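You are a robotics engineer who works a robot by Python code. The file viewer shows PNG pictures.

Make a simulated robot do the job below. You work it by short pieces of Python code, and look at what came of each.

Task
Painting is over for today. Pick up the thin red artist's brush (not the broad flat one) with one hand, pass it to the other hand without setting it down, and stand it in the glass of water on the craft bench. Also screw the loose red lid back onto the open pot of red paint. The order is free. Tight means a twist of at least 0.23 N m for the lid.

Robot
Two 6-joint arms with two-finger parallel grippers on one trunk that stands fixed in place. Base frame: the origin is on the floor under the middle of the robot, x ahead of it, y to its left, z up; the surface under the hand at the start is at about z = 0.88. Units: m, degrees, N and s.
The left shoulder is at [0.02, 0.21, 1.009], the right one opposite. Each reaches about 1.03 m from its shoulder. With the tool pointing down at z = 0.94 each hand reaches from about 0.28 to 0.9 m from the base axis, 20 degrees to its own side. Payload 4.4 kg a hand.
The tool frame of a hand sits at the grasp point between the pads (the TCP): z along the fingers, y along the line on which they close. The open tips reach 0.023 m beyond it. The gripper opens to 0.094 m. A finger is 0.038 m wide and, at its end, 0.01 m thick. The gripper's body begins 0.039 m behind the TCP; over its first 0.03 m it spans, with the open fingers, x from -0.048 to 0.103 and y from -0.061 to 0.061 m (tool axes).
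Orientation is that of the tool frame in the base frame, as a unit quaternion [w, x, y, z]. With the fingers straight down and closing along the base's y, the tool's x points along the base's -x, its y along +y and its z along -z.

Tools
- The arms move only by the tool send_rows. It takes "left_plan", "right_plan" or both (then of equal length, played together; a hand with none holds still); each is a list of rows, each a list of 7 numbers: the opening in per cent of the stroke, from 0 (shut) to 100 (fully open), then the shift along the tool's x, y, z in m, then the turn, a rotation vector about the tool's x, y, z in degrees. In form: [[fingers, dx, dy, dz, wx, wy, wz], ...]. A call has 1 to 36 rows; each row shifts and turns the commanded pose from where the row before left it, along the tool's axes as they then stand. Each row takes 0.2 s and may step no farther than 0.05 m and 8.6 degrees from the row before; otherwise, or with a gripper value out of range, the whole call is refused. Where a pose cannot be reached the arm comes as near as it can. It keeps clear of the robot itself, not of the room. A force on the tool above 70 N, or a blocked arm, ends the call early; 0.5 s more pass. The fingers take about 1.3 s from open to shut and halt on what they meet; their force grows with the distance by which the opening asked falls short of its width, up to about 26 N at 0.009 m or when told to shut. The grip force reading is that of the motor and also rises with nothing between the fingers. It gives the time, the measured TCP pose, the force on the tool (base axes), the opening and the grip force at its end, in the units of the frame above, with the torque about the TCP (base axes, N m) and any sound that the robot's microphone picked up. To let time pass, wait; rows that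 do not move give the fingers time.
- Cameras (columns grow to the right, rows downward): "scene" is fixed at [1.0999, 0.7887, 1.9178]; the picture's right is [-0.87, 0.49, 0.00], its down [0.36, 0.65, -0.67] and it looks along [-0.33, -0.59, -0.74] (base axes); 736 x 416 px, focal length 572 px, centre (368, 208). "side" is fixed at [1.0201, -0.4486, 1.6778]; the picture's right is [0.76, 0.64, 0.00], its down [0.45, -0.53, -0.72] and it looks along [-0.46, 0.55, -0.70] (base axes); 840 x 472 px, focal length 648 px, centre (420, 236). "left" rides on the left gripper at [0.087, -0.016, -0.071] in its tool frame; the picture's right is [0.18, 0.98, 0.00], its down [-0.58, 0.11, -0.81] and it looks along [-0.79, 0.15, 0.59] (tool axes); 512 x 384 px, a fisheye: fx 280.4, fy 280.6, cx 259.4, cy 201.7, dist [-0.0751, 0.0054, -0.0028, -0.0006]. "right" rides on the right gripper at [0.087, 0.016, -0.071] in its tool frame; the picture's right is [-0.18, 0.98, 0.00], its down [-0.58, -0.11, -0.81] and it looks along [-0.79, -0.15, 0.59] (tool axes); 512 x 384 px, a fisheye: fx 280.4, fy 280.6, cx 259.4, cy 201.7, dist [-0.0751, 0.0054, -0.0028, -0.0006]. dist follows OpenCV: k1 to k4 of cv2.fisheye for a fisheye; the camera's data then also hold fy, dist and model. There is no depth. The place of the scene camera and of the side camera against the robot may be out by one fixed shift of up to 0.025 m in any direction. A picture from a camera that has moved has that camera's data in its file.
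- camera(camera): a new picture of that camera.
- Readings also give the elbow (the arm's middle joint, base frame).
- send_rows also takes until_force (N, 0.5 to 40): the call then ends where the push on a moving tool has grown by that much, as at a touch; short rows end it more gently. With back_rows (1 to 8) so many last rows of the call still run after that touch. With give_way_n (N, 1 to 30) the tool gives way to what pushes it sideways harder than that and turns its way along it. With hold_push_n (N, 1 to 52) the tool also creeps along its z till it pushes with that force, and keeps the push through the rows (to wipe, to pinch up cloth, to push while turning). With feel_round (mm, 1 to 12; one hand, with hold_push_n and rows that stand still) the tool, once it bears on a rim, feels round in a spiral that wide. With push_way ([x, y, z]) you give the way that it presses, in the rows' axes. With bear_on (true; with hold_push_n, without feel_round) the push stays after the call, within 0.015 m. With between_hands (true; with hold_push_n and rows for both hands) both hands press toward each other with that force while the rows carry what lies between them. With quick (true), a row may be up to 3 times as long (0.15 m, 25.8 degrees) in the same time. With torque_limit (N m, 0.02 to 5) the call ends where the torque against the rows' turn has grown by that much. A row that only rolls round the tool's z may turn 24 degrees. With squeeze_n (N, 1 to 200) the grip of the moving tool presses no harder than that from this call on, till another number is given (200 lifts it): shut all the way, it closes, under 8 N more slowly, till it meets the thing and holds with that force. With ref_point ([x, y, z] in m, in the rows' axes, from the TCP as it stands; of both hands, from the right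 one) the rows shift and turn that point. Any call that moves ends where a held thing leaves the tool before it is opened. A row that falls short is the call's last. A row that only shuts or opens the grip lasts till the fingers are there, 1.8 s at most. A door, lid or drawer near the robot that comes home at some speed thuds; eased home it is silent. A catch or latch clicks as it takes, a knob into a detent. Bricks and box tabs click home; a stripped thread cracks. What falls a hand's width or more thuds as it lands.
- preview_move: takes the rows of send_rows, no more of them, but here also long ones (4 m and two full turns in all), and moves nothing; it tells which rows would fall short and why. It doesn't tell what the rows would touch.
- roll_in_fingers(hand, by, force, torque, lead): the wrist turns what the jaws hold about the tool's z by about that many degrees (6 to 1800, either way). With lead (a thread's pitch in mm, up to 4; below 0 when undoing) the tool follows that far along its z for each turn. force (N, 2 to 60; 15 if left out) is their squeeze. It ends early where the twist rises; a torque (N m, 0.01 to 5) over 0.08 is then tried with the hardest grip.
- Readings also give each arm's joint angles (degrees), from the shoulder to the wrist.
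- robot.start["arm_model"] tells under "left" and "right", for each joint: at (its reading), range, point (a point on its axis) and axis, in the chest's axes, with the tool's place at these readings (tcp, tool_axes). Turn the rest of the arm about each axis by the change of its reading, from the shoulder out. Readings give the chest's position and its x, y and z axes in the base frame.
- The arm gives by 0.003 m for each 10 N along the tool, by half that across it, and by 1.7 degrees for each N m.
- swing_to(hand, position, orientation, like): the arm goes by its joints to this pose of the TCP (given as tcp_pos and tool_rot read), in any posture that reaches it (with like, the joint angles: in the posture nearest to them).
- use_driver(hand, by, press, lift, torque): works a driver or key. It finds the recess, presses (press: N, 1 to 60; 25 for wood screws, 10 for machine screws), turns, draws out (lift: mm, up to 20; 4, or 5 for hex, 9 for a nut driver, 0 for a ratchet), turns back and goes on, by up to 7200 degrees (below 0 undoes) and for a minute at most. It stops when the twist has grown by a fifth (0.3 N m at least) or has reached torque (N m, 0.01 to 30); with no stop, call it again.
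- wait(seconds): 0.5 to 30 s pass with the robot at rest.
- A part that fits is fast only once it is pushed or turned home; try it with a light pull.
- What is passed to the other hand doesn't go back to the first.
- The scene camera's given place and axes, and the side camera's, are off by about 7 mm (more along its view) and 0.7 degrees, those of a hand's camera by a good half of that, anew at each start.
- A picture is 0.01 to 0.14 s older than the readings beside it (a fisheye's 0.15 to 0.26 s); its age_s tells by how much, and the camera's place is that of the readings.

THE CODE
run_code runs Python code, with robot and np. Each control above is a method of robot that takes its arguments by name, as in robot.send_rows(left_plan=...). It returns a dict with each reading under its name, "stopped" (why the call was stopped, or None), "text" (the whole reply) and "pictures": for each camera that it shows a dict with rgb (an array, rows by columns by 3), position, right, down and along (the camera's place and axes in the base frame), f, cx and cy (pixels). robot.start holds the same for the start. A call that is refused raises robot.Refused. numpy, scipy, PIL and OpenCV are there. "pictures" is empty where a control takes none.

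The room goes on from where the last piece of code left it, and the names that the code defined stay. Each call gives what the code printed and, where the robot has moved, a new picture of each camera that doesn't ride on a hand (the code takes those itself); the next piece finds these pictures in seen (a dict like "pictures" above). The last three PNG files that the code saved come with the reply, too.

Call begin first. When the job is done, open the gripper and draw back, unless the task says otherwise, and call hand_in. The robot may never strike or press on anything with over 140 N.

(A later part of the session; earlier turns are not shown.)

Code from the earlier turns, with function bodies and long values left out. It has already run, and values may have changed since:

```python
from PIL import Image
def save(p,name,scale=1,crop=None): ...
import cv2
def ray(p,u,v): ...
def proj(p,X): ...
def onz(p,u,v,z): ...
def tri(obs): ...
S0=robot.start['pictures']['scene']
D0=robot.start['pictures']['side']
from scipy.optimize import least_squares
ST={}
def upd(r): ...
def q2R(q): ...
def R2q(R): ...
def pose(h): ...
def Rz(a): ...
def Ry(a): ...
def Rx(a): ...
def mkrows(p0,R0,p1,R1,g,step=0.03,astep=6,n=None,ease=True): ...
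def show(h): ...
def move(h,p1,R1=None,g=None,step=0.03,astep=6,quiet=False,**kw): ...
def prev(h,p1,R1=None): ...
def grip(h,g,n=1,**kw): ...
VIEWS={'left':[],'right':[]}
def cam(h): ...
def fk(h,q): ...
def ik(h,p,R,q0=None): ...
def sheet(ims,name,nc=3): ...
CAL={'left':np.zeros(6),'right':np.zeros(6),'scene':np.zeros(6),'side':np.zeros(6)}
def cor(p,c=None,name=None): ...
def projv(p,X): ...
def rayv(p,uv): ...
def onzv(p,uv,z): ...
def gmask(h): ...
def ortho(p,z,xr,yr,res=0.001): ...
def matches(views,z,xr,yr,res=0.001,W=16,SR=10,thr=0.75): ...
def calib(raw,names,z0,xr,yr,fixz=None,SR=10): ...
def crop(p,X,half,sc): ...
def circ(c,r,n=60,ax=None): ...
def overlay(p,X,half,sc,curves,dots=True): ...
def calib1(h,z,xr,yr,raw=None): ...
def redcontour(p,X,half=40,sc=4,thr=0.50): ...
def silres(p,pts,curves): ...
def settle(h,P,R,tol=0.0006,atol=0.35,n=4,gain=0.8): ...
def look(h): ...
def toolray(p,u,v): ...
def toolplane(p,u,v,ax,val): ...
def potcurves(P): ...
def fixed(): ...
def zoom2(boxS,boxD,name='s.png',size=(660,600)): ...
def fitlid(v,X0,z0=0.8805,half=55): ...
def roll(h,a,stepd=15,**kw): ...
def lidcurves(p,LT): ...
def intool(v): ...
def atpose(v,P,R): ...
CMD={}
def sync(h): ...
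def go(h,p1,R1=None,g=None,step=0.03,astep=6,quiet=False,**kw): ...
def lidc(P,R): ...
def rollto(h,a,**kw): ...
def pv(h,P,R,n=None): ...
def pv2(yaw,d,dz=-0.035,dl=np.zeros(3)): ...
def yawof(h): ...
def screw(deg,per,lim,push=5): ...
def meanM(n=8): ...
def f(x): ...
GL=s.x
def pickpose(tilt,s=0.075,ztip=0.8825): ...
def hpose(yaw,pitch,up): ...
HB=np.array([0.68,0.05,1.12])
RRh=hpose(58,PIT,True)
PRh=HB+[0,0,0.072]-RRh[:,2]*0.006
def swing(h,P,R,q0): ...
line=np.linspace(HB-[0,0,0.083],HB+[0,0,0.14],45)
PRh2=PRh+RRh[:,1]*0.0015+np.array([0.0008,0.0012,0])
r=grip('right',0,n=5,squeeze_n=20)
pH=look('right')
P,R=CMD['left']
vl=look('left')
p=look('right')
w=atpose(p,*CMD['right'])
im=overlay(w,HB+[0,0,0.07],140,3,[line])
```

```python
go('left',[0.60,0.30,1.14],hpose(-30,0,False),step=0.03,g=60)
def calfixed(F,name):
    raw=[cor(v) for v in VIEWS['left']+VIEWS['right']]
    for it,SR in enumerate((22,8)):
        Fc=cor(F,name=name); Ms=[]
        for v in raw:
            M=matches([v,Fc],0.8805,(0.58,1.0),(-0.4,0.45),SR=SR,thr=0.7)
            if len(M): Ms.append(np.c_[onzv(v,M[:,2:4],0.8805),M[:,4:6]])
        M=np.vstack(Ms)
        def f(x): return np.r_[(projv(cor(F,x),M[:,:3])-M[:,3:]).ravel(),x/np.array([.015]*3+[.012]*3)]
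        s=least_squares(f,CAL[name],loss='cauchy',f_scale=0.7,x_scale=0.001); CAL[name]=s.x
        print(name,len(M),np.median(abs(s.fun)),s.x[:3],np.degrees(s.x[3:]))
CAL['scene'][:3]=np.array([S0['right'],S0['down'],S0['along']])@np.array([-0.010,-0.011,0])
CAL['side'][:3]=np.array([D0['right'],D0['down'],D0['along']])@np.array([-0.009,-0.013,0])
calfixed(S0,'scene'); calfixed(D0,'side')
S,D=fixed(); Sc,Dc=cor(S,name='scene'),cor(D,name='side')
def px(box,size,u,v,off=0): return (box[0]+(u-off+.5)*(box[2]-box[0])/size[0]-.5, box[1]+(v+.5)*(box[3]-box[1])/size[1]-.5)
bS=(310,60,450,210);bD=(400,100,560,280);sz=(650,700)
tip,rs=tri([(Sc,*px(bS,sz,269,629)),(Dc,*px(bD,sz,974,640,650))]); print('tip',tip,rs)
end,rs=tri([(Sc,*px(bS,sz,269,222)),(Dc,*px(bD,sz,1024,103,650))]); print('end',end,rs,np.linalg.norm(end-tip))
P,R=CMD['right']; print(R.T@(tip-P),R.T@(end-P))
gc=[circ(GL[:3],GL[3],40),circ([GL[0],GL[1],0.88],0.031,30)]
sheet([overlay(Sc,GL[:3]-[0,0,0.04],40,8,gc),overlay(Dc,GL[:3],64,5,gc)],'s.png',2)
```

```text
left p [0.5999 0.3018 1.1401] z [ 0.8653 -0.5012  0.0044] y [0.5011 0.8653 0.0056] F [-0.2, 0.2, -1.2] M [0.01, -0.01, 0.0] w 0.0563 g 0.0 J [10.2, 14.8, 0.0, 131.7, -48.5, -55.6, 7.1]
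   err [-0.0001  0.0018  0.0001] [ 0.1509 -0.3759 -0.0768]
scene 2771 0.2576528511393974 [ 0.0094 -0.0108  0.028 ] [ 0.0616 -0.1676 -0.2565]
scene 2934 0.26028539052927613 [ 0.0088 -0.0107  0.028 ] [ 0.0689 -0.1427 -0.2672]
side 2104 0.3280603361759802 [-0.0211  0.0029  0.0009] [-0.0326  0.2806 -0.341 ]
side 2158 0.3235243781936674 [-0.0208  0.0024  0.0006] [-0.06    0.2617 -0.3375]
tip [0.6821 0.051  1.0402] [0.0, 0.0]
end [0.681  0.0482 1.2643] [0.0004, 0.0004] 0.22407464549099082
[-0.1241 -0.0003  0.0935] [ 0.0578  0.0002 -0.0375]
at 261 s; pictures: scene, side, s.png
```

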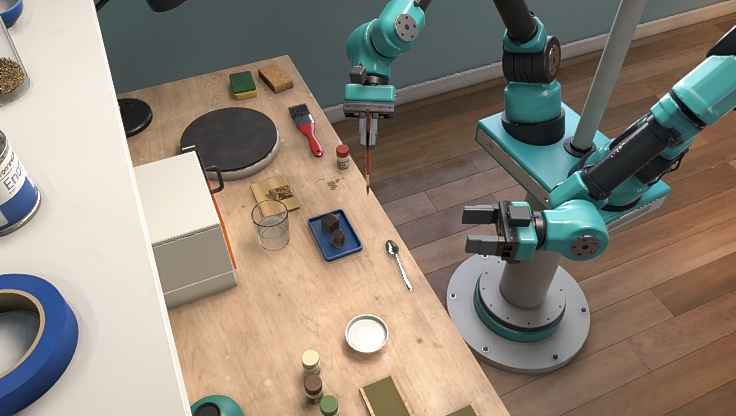

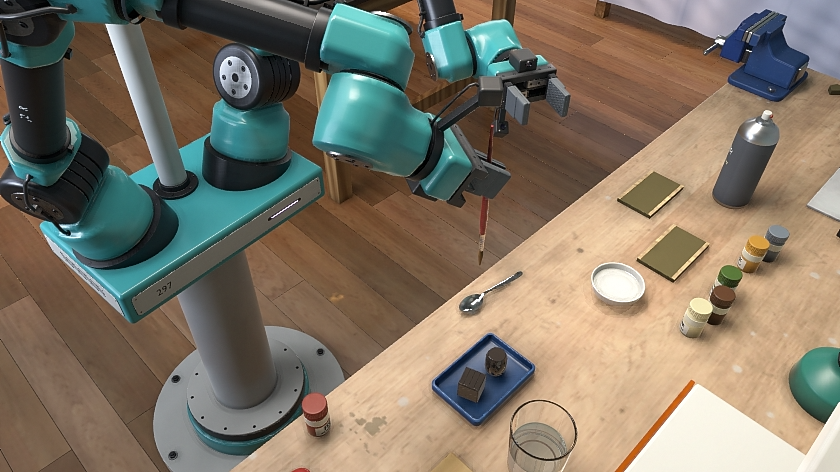

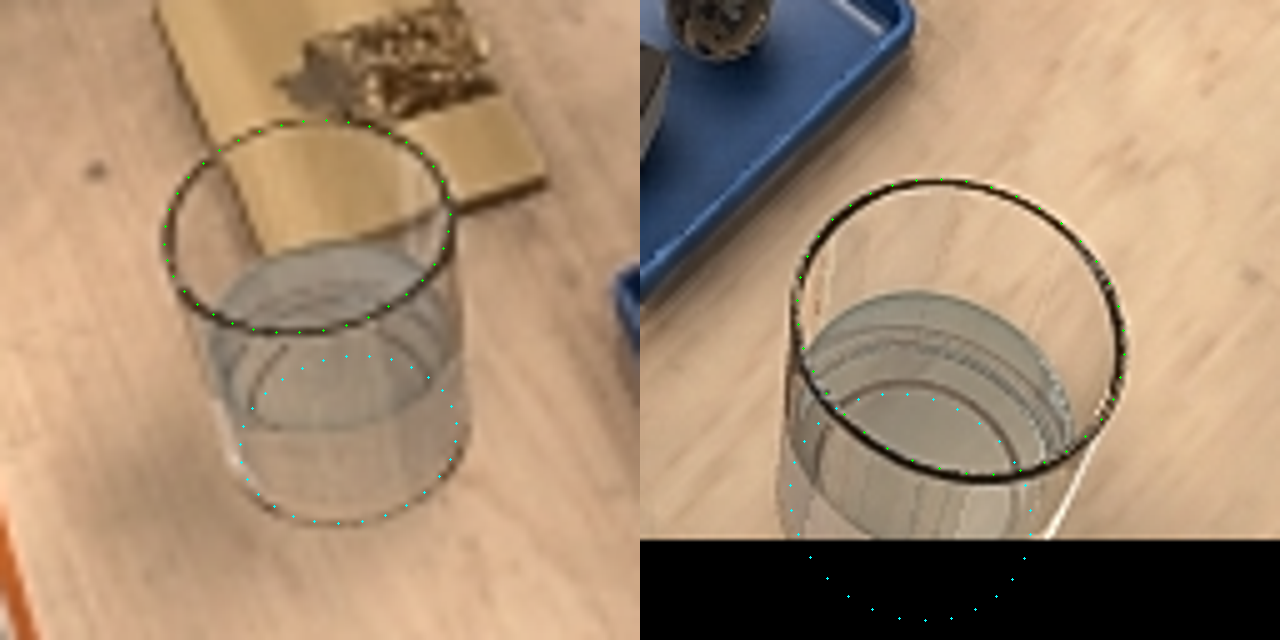

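```python
TIP=np.array([-0.125,0,0.0945]); END=np.array([0.0578,0,-0.0375])
YAW=55; hd=np.array([np.cos(np.radians(YAW)),np.sin(np.radians(YAW)),0])
def tippose(T,pitch):
    R=hpose(YAW,pitch,True); return np.array(T)-R@TIP,R
C=np.array([GL[0],GL[1],0])
q=ST['right_joint angles']
for T,pit in [(C+[0,0,1.01],35),(C+[0,0,0.95],35),(C+hd*0.005+[0,0,0.92],22),(C+hd*0.008+[0,0,0.888],12)]:
    P,R=tippose(T,pit); q,e=ik('right',P,R,q); d=R@(END-TIP); print(P,q,e,np.degrees(np.arccos(d[2]/np.linalg.norm(d))),fk('right',q)[2][5])
P,R=tippose(C+[0,0,1.01],35); print(pv('right',P,R,n=8))
go('right',P,R,step=0.018)
P,R=tippose(C+[0,0,0.96],35); go('right',P,R,step=0.01)
def bview(name='s.png'):
    S,D=fixed(); Sc,Dc=cor(S,name='scene'),cor(D,name='side'); P,R=CMD['right']
    cur=[np.linspace(P+R@TIP,P+R@END,15)]
    sheet([overlay(Sc,GL[:3]+[0,0,0.0],70,5,cur),overlay(Dc,GL[:3]+[0,0,0.06],87,4,cur).repeat(1,0)[:696,:696].__array__() if False else cv2.resize(overlay(Dc,GL[:3]+[0,0,0.06],87,4,cur),(700,700))],name,2)
bview()
```

```text
[ 0.8627 -0.0659  1.1666] [-13.2  52.4   0.   42.2  23.6  51.9 123.5] 0.0 0.8330751515148377 [ 0.7794 -0.1849  1.2683]
[ 0.8627 -0.0659  1.1066] [-11.6  53.2   0.   48.7  27.3  46.1 117.4] 0.0 0.8330751515148377 [ 0.7794 -0.1842  1.2085]
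[ 0.8454 -0.0905  1.0713] [-5.5 50.6  0.  58.7 54.2 40.9 90.3] 0.0 13.83307515151455 [ 0.7513 -0.2256  1.138 ]
[ 0.8324 -0.1091  1.0299] [ 0.1 51.9  0.  64.1 75.5 44.8 67.3] 0.0 23.83307515151454 [ 0.7333 -0.2507  1.0671]
every row is in reach
right p [ 0.8616 -0.0681  1.1655] z [ 0.4688  0.6716 -0.5737] y [ 0.819  -0.5737 -0.0023] F [0.2, -0.3, -0.2] M [0.02, 0.02, 0.01] w 0.0061 g 23.7 J [-13.2, 52.1, 0.0, 42.8, 23.8, 51.6, 123.3]
   err [-0.0011 -0.0022 -0.0011] [ 0.0659  0.113  -0.0108]
right p [ 0.8619 -0.0661  1.1175] z [ 0.4701  0.674  -0.5698] y [ 0.8195 -0.5731 -0.0018] F [-1.4, 0.4, -0.4] M [0.01, -0.01, 0.01] w 0.0061 g 23.6 J [-11.8, 52.7, 0.0, 48.3, 27.0, 46.6, 118.2]
   err [-0.0008 -0.0002  0.0009] [ 0.2743 -0.0674  0.0342]
at 266 s; pictures: scene, side, s.png
```

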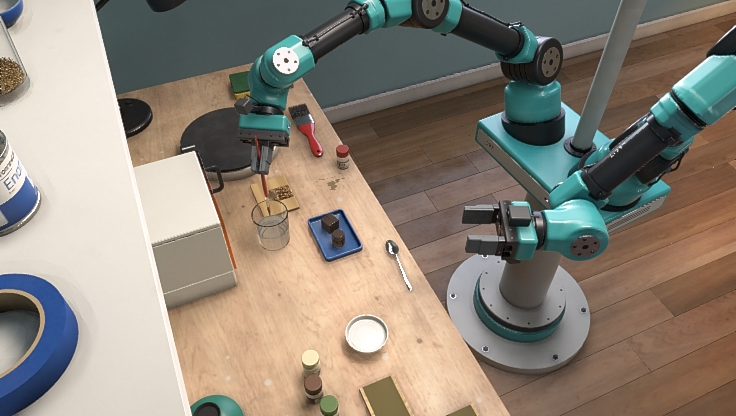

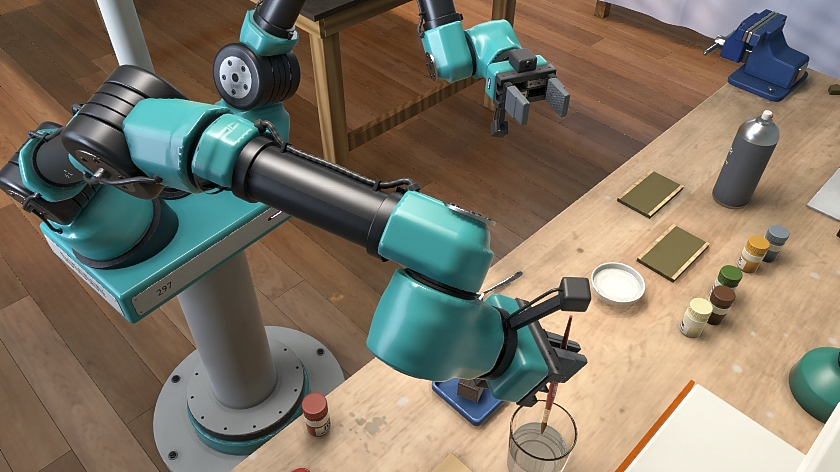

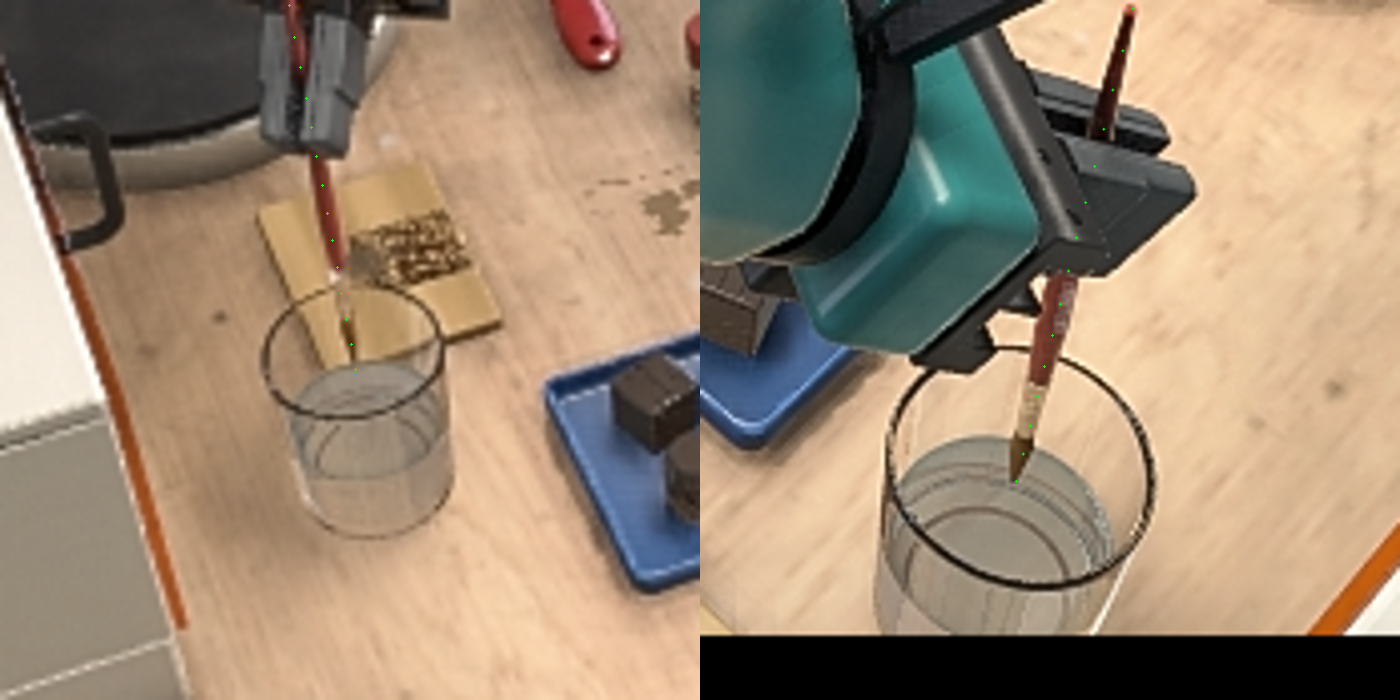

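```python
P,R=tippose(C+hd*0.004+[0,0,0.925],22); go('right',P,R,step=0.008,astep=2.5)
P,R=tippose(C+hd*0.008+[0,0,0.902],12); go('right',P,R,step=0.006,astep=2,until_force=4)
pB0=look('right')
P,R=tippose(C+hd*0.008+[0,0,0.884],12); r=go('right',P,R,step=0.001,until_force=1.8)
P,R=CMD['right']; print('tip',P+R@TIP); print(upd(robot.wait(seconds=1))['right_mean force'])
pB1=look('right')
sheet([cv2.resize(a['rgb'][20:260,100:400],None,fx=2.3,fy=2.3,interpolation=cv2.INTER_CUBIC) for a in (pB0,pB1)],'s2.png',2)
bview()
```

```text
right p [ 0.8448 -0.0921  1.0776] z [ 0.5337  0.7585 -0.3739] y [ 0.8185 -0.5745  0.0029] F [-0.8, 0.0, -1.2] M [0.03, 0.02, 0.01] w 0.0061 g 23.8 J [-5.6, 50.1, 0.0, 58.9, 54.0, 40.9, 90.6]
   err [-0.     -0.0007  0.0013] [-0.0584 -0.1628 -0.0656]
right p [ 0.8336 -0.1094  1.0445] z [ 0.5602  0.8019 -0.2076] y [ 0.8197 -0.5727 -0.0004] F [0.0, 0.0, 1.0] M [-0.05, -0.01, -0.03] w 0.0061 g 24.1 J [-0.4, 50.9, 0.0, 64.0, 74.4, 44.7, 69.1]
   err [ 0.0012 -0.0003  0.0006] [0.0251 0.0072 0.0595]
STOPPED stopped in row 16 (right hand): the force on the tool changed by as much as was asked; the commanded pose now lies on the row's line, as far along as the tool got
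["stopped in row 16 (right hand): the force on the tool changed by as much as was asked; the commanded pose now lies on the row's line, as far along as the tool got"]
right p [ 0.8318 -0.1105  1.0326] z [ 0.5602  0.8019 -0.2076] y [ 0.8197 -0.5727 -0.0004] F [-0.3, -0.7, 0.6] M [0.02, 0.0, -0.04] w 0.0061 g 23.8 J [0.1, 51.6, 0.0, 64.3, 75.4, 44.9, 67.5]
   err [-0.0005  0.0006  0.0003] [ 0.0123  0.0552 -0.0343]
tip [ 0.8704 -0.0566  0.8905]
[-0.11, 0.08, 0.32]
at 275 s; pictures: scene, side, s2.png, s.png
```

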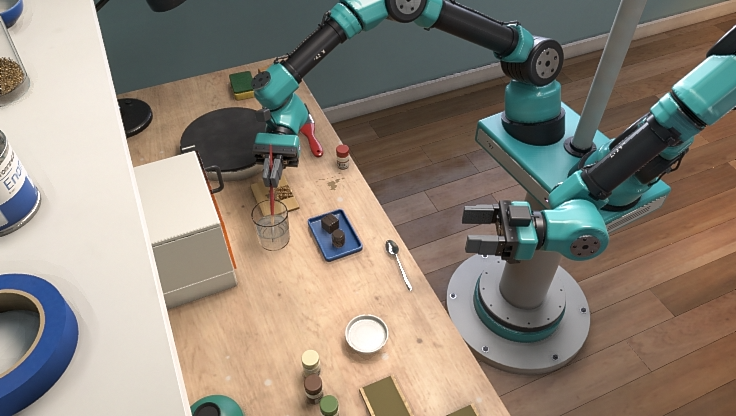

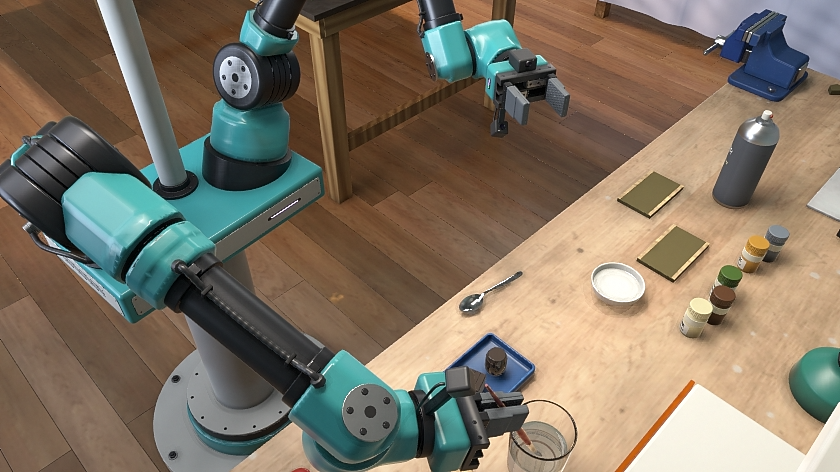

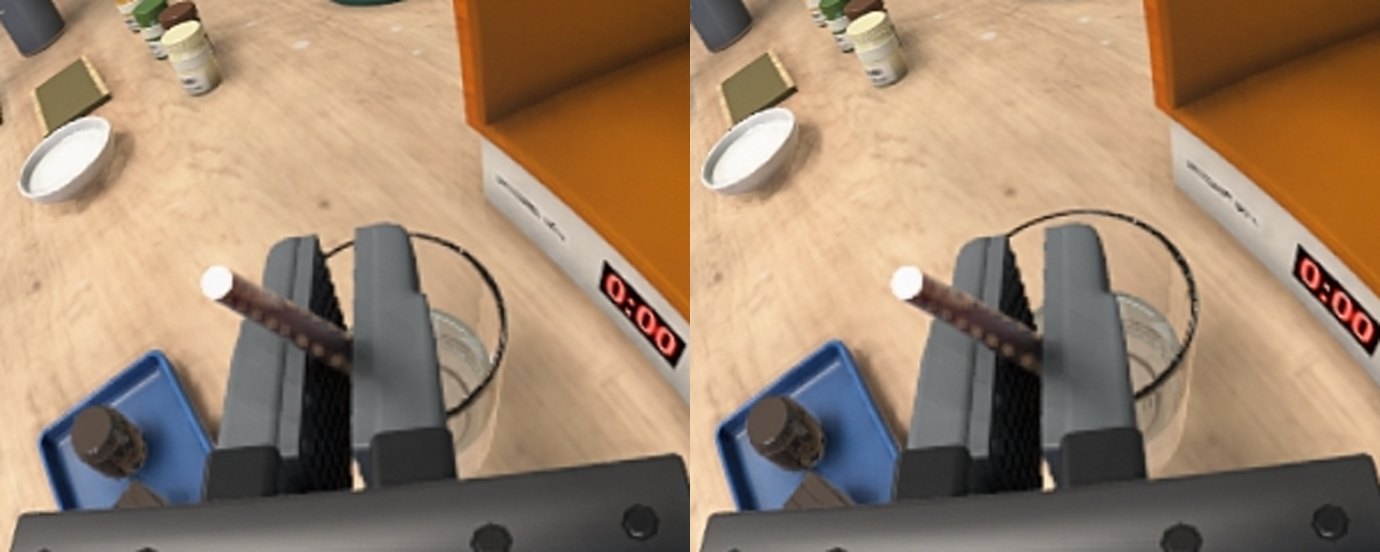

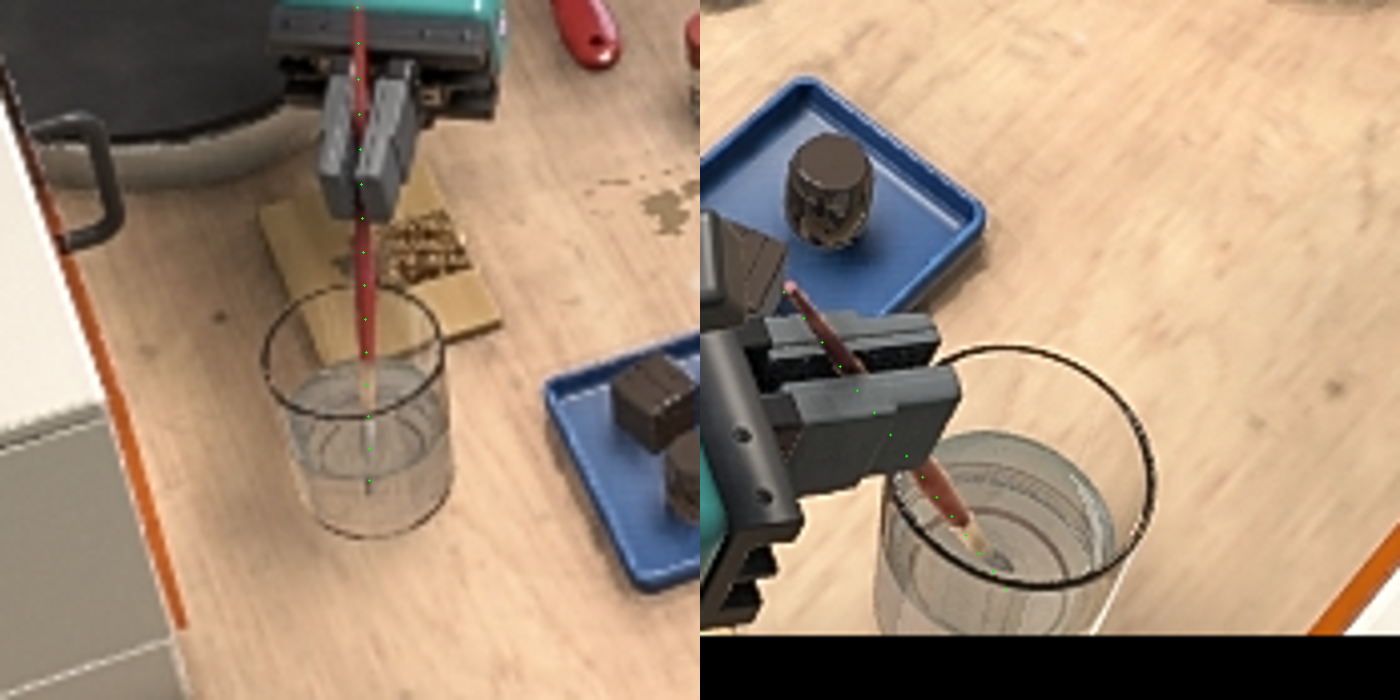

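```python
P,R=CMD['right']; T=P+R@TIP
P,R=tippose(T,10); go('right',P,R,step=0.002,astep=0.7,until_force=2)
grip('right',11,n=3); upd(robot.wait(seconds=1))
grip('right',40,n=3); r=upd(robot.wait(seconds=1.5)); print([l for l in r['text'].split('\n') if not l.startswith(('left','right','chest'))])
p=look('right'); save(p,'r.png',2)
bview()
```

```text
right p [ 0.8292 -0.113   1.0314] z [ 0.5599  0.8096 -0.1763] y [ 0.8221 -0.5693 -0.0034] F [-0.4, 0.2, 0.5] M [-0.01, -0.03, -0.01] w 0.0061 g 23.7 J [0.9, 51.7, 0.0, 65.0, 78.2, 46.2, 64.8]
   err [-0.0003  0.002   0.0014] [-0.0177  0.2468  0.2957]
right p [ 0.8291 -0.1131  1.0314] z [ 0.5599  0.8096 -0.1763] y [ 0.8221 -0.5693 -0.0034] F [0.1, -0.1, -0.1] M [0.0, -0.01, -0.01] w 0.0102 g 0.0 J [0.9, 51.7, 0.0, 65.0, 78.2, 46.2, 64.7]
right p [ 0.8291 -0.1131  1.0314] z [ 0.5599  0.8096 -0.1763] y [ 0.8221 -0.5693 -0.0034] F [-0.6, -0.8, 0.1] M [0.01, 0.03, -0.02] w 0.0374 g 0.0 J [0.9, 51.7, 0.0, 65.0, 78.2, 46.2, 64.7]
['time_s: 280.6']
at 281 s; pictures: scene, side, r.png, s.png
```

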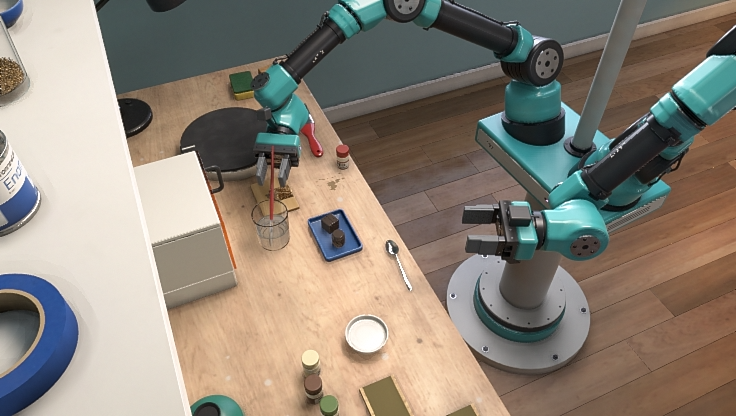

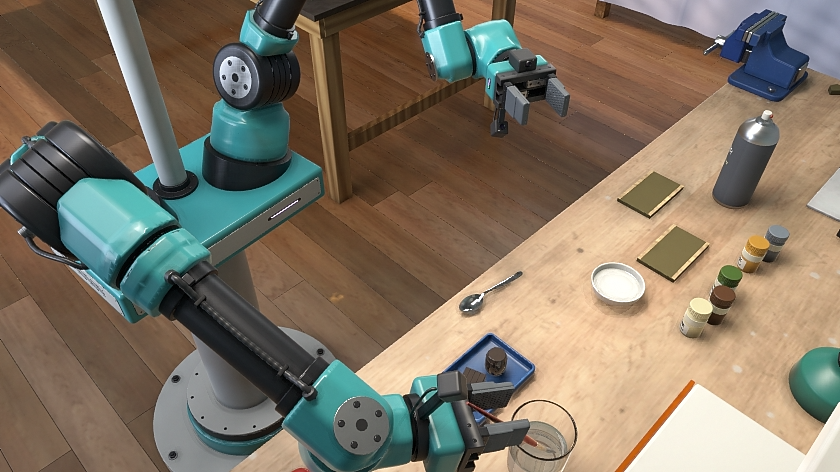

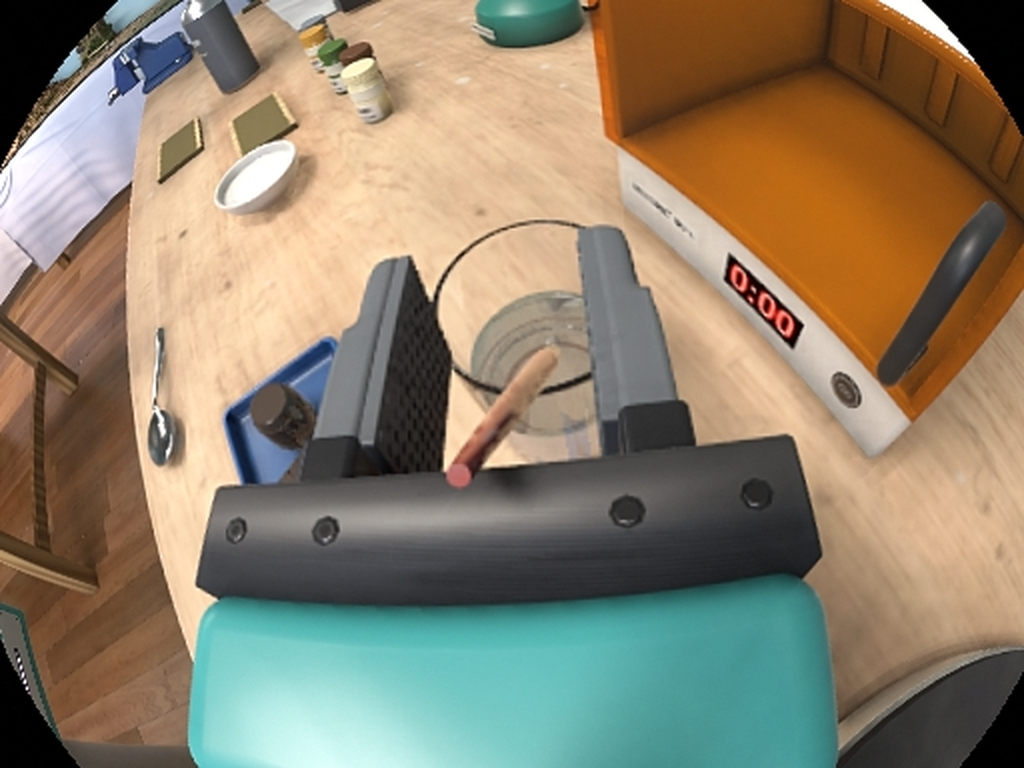

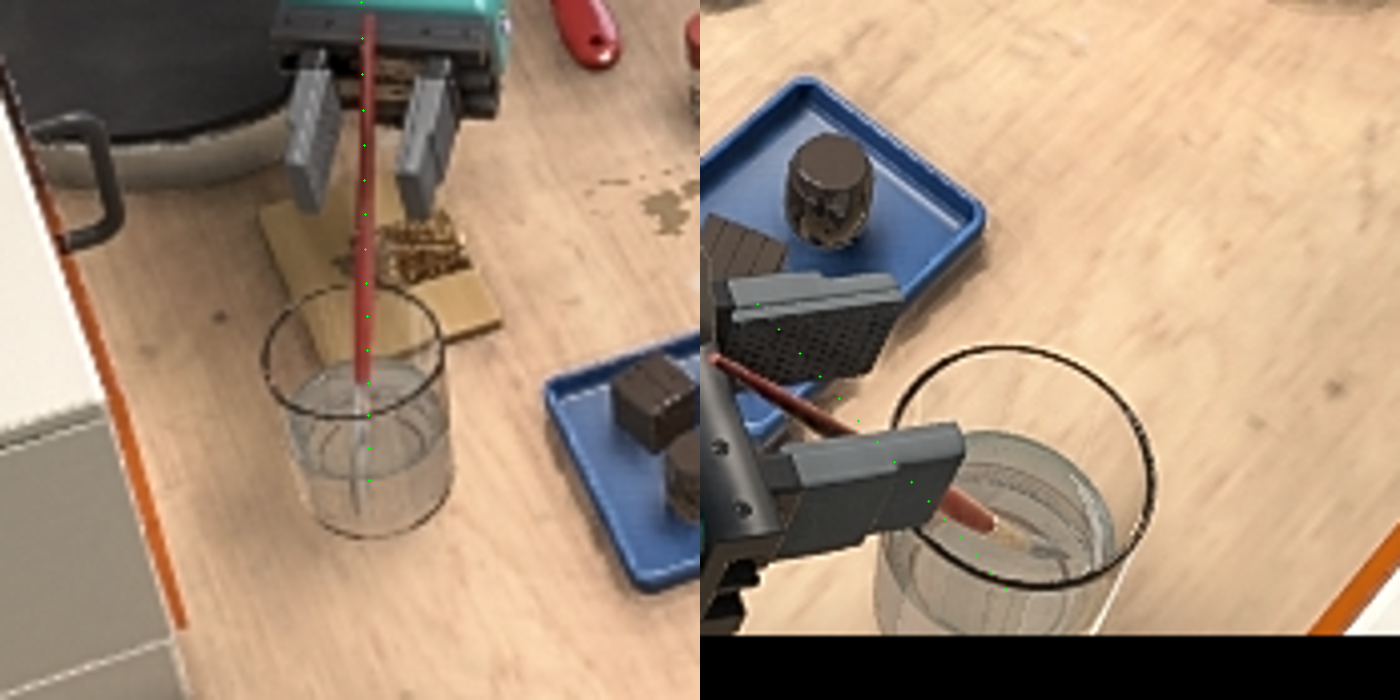

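```python
grip('right',100,n=3)
P,R=CMD['right']
go('right',P-hd*0.03,None,step=0.006)
go('right',P-hd*0.10+[0,0,0.015],None,step=0.015)
p=look('right'); save(p,'r.png',2)
go('right',P-hd*0.16+[-0.06,0,0.15],hpose(YAW,25,True),step=0.025)
grip('left',100,n=3)
r=upd(robot.wait(seconds=5)); print([l for l in r['text'].split('\n') if not l.startswith(('left','right','chest'))])
S,D=zoom2((225,125,375,265),(440,332,590,472),'s.png',(690,644))
```

```text
right p [ 0.8291 -0.1131  1.0314] z [ 0.5599  0.8096 -0.1763] y [ 0.8221 -0.5693 -0.0034] F [0.2, -0.1, -0.3] M [0.0, 0.04, 0.01] w 0.0935 g 0.1 J [0.9, 51.7, 0.0, 65.0, 78.2, 46.2, 64.7]
right p [ 0.8122 -0.1384  1.0304] z [ 0.5637  0.807  -0.1758] y [ 0.8197 -0.5728 -0.0011] F [-0.1, 0.8, -0.3] M [0.01, 0.0, 0.01] w 0.0935 g 0.0 J [2.9, 49.3, 0.0, 68.9, 79.0, 47.7, 62.3]
   err [-0.0001  0.0012  0.0004] [-0.0676  0.122   0.0532]
right p [ 0.7717 -0.1949  1.0441] z [ 0.5627  0.8079 -0.1751] y [ 0.8203 -0.5719 -0.0024] F [0.1, 0.5, -0.3] M [-0.03, 0.06, -0.02] w 0.0935 g 0.0 J [7.3, 43.3, 0.0, 75.9, 78.4, 51.2, 59.9]
   err [-0.0004  0.002  -0.0009] [0.0103 0.1625 0.1185]
right p [ 0.6788 -0.2429  1.1816] z [ 0.5237  0.7397 -0.4225] y [ 0.8159 -0.5782 -0.0008] F [-0.6, -0.5, -0.5] M [0.02, 0.01, 0.0] w 0.0935 g 0.0 J [2.5, 22.9, 0.0, 84.9, 50.8, 47.6, 88.5]
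   err [0.0011 0.0032 0.0016] [ 0.0315  0.0345 -0.3207]
left p [0.5999 0.3017 1.1401] z [ 0.866 -0.5    0.002] y [0.5    0.866  0.0035] F [0.2, -0.7, 0.4] M [-0.01, 0.0, -0.02] w 0.0938 g 0.1 J [10.2, 14.8, 0.0, 131.7, -48.4, -55.6, 7.0]
['time_s: 293.5']
at 294 s; pictures: scene, side, r.png, s.png
```

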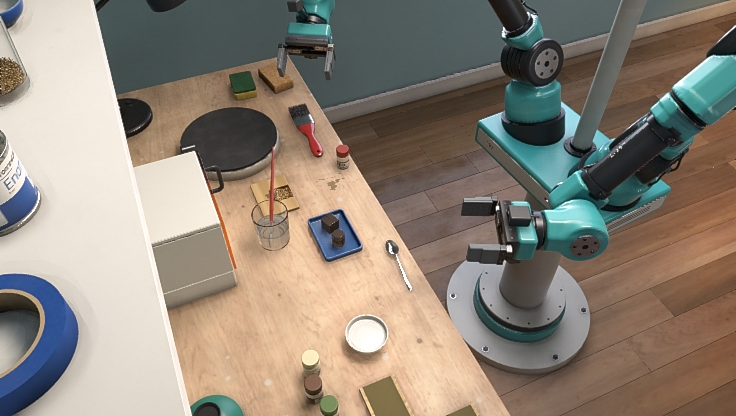

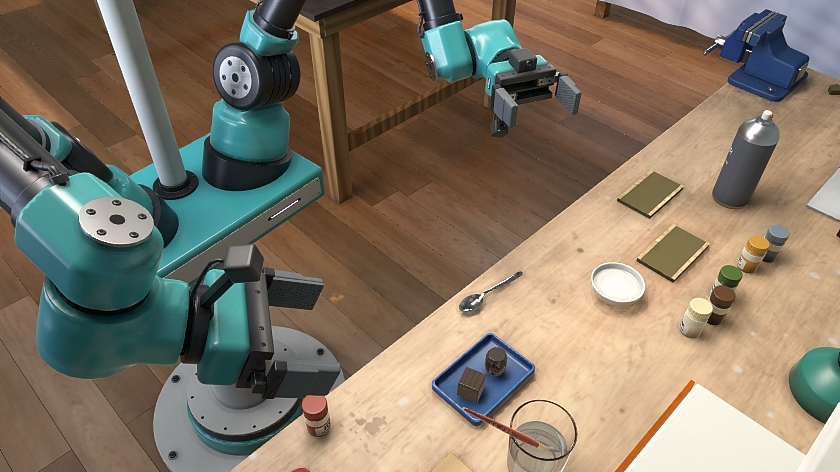

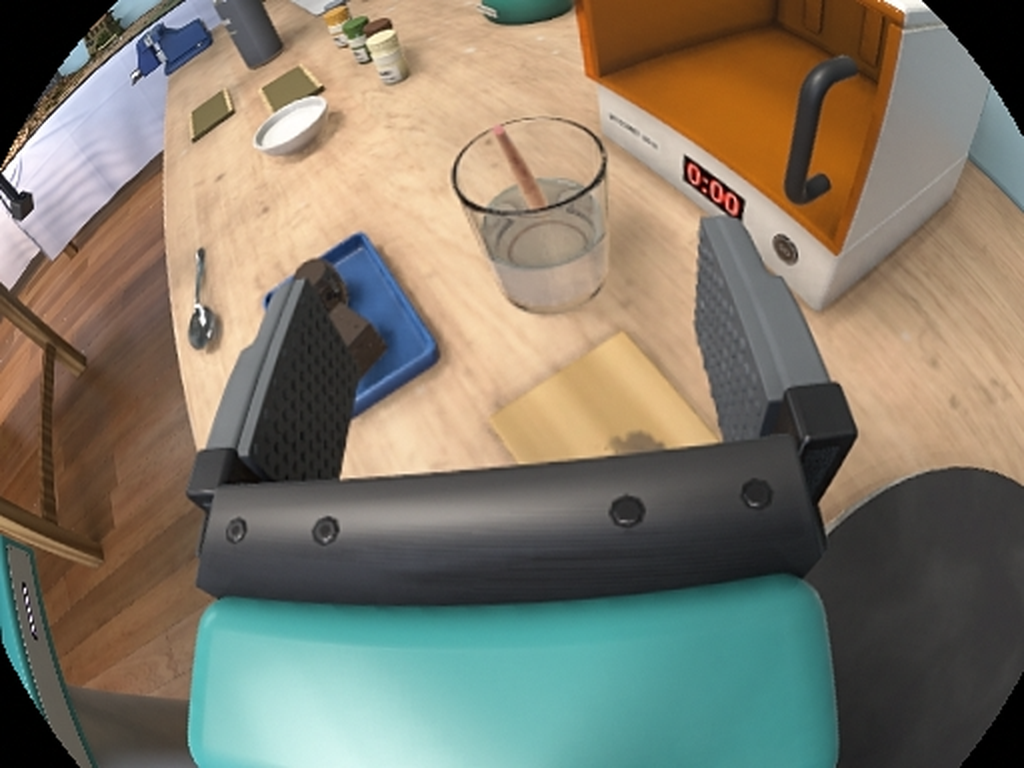

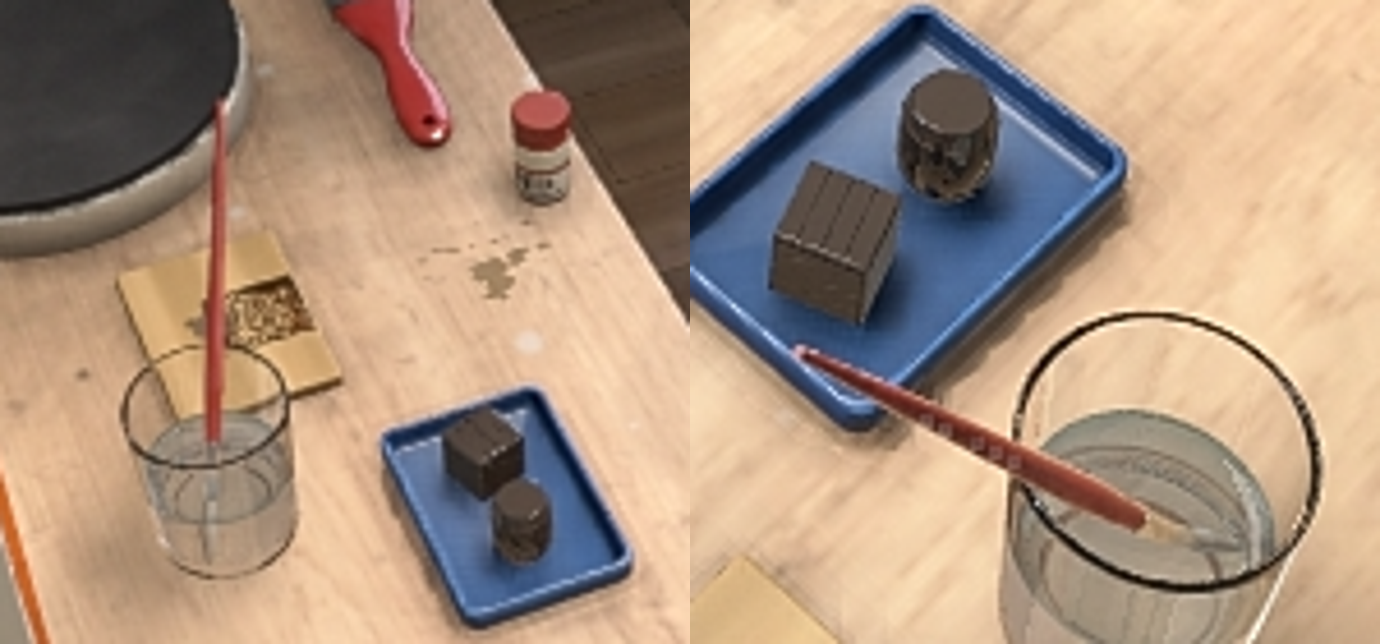

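```python
upd(robot.wait(seconds=8))
S2,D2=fixed()
def diff(a,b):
    a=cv2.GaussianBlur(a['rgb'].astype(np.float32),(0,0),1);b=cv2.GaussianBlur(b['rgb'].astype(np.float32),(0,0),1)
    b*=np.median(a/(b+1e-3)); return np.clip(abs(a-b)*3,0,255).astype(np.uint8)
Image.fromarray(np.hstack([cv2.resize(diff(S0,S2),(840,472)),diff(D0,D2)])).save('s.png')
print('change while waiting',diff(S,S2)[125:265,225:375].max(),diff(D,D2)[380:472,440:590].max())
e,rs=tri([(cor(S2,name='scene'),*px((225,125,375,265),(690,644),221,102)),(cor(D2,name='side'),*px((440,332,590,472),(690,644),800,352,690))])
print('end',e,rs,'lean',np.degrees(np.arccos((e[2]-0.889)/0.224)))
```

```text
change while waiting 5 5
end [ 0.8076 -0.1513  1.0682] [0.0004, 0.0004] lean 36.85497795641633
at 302 s; pictures: scene, side, s.png
```

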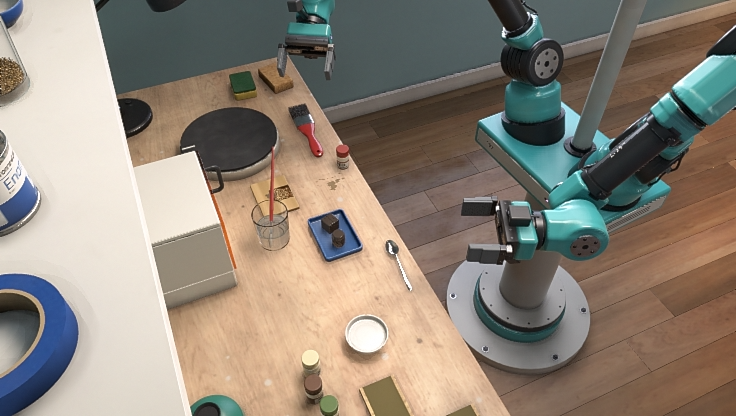

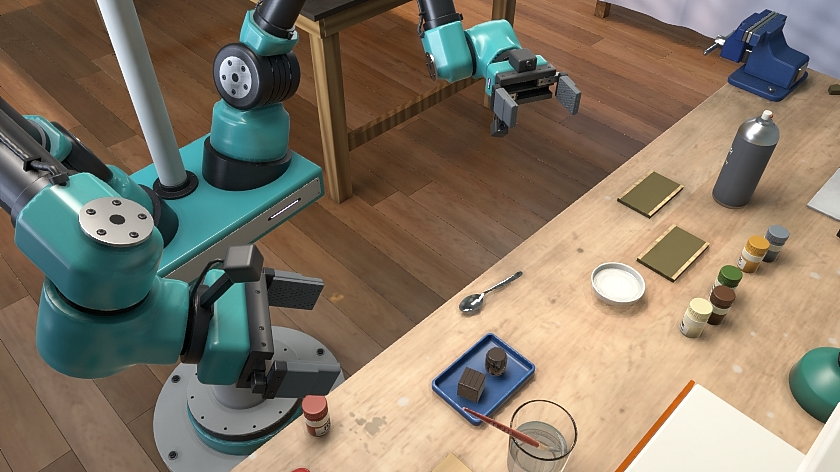

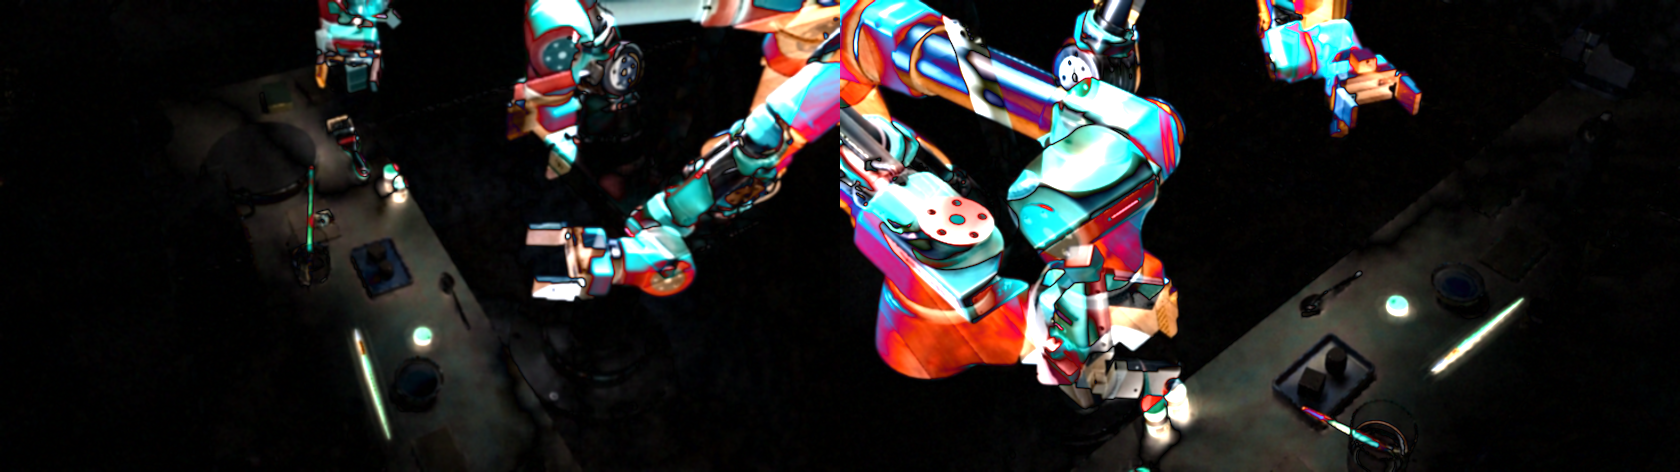

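Request:
hand_in()

```text
Handed in.
```

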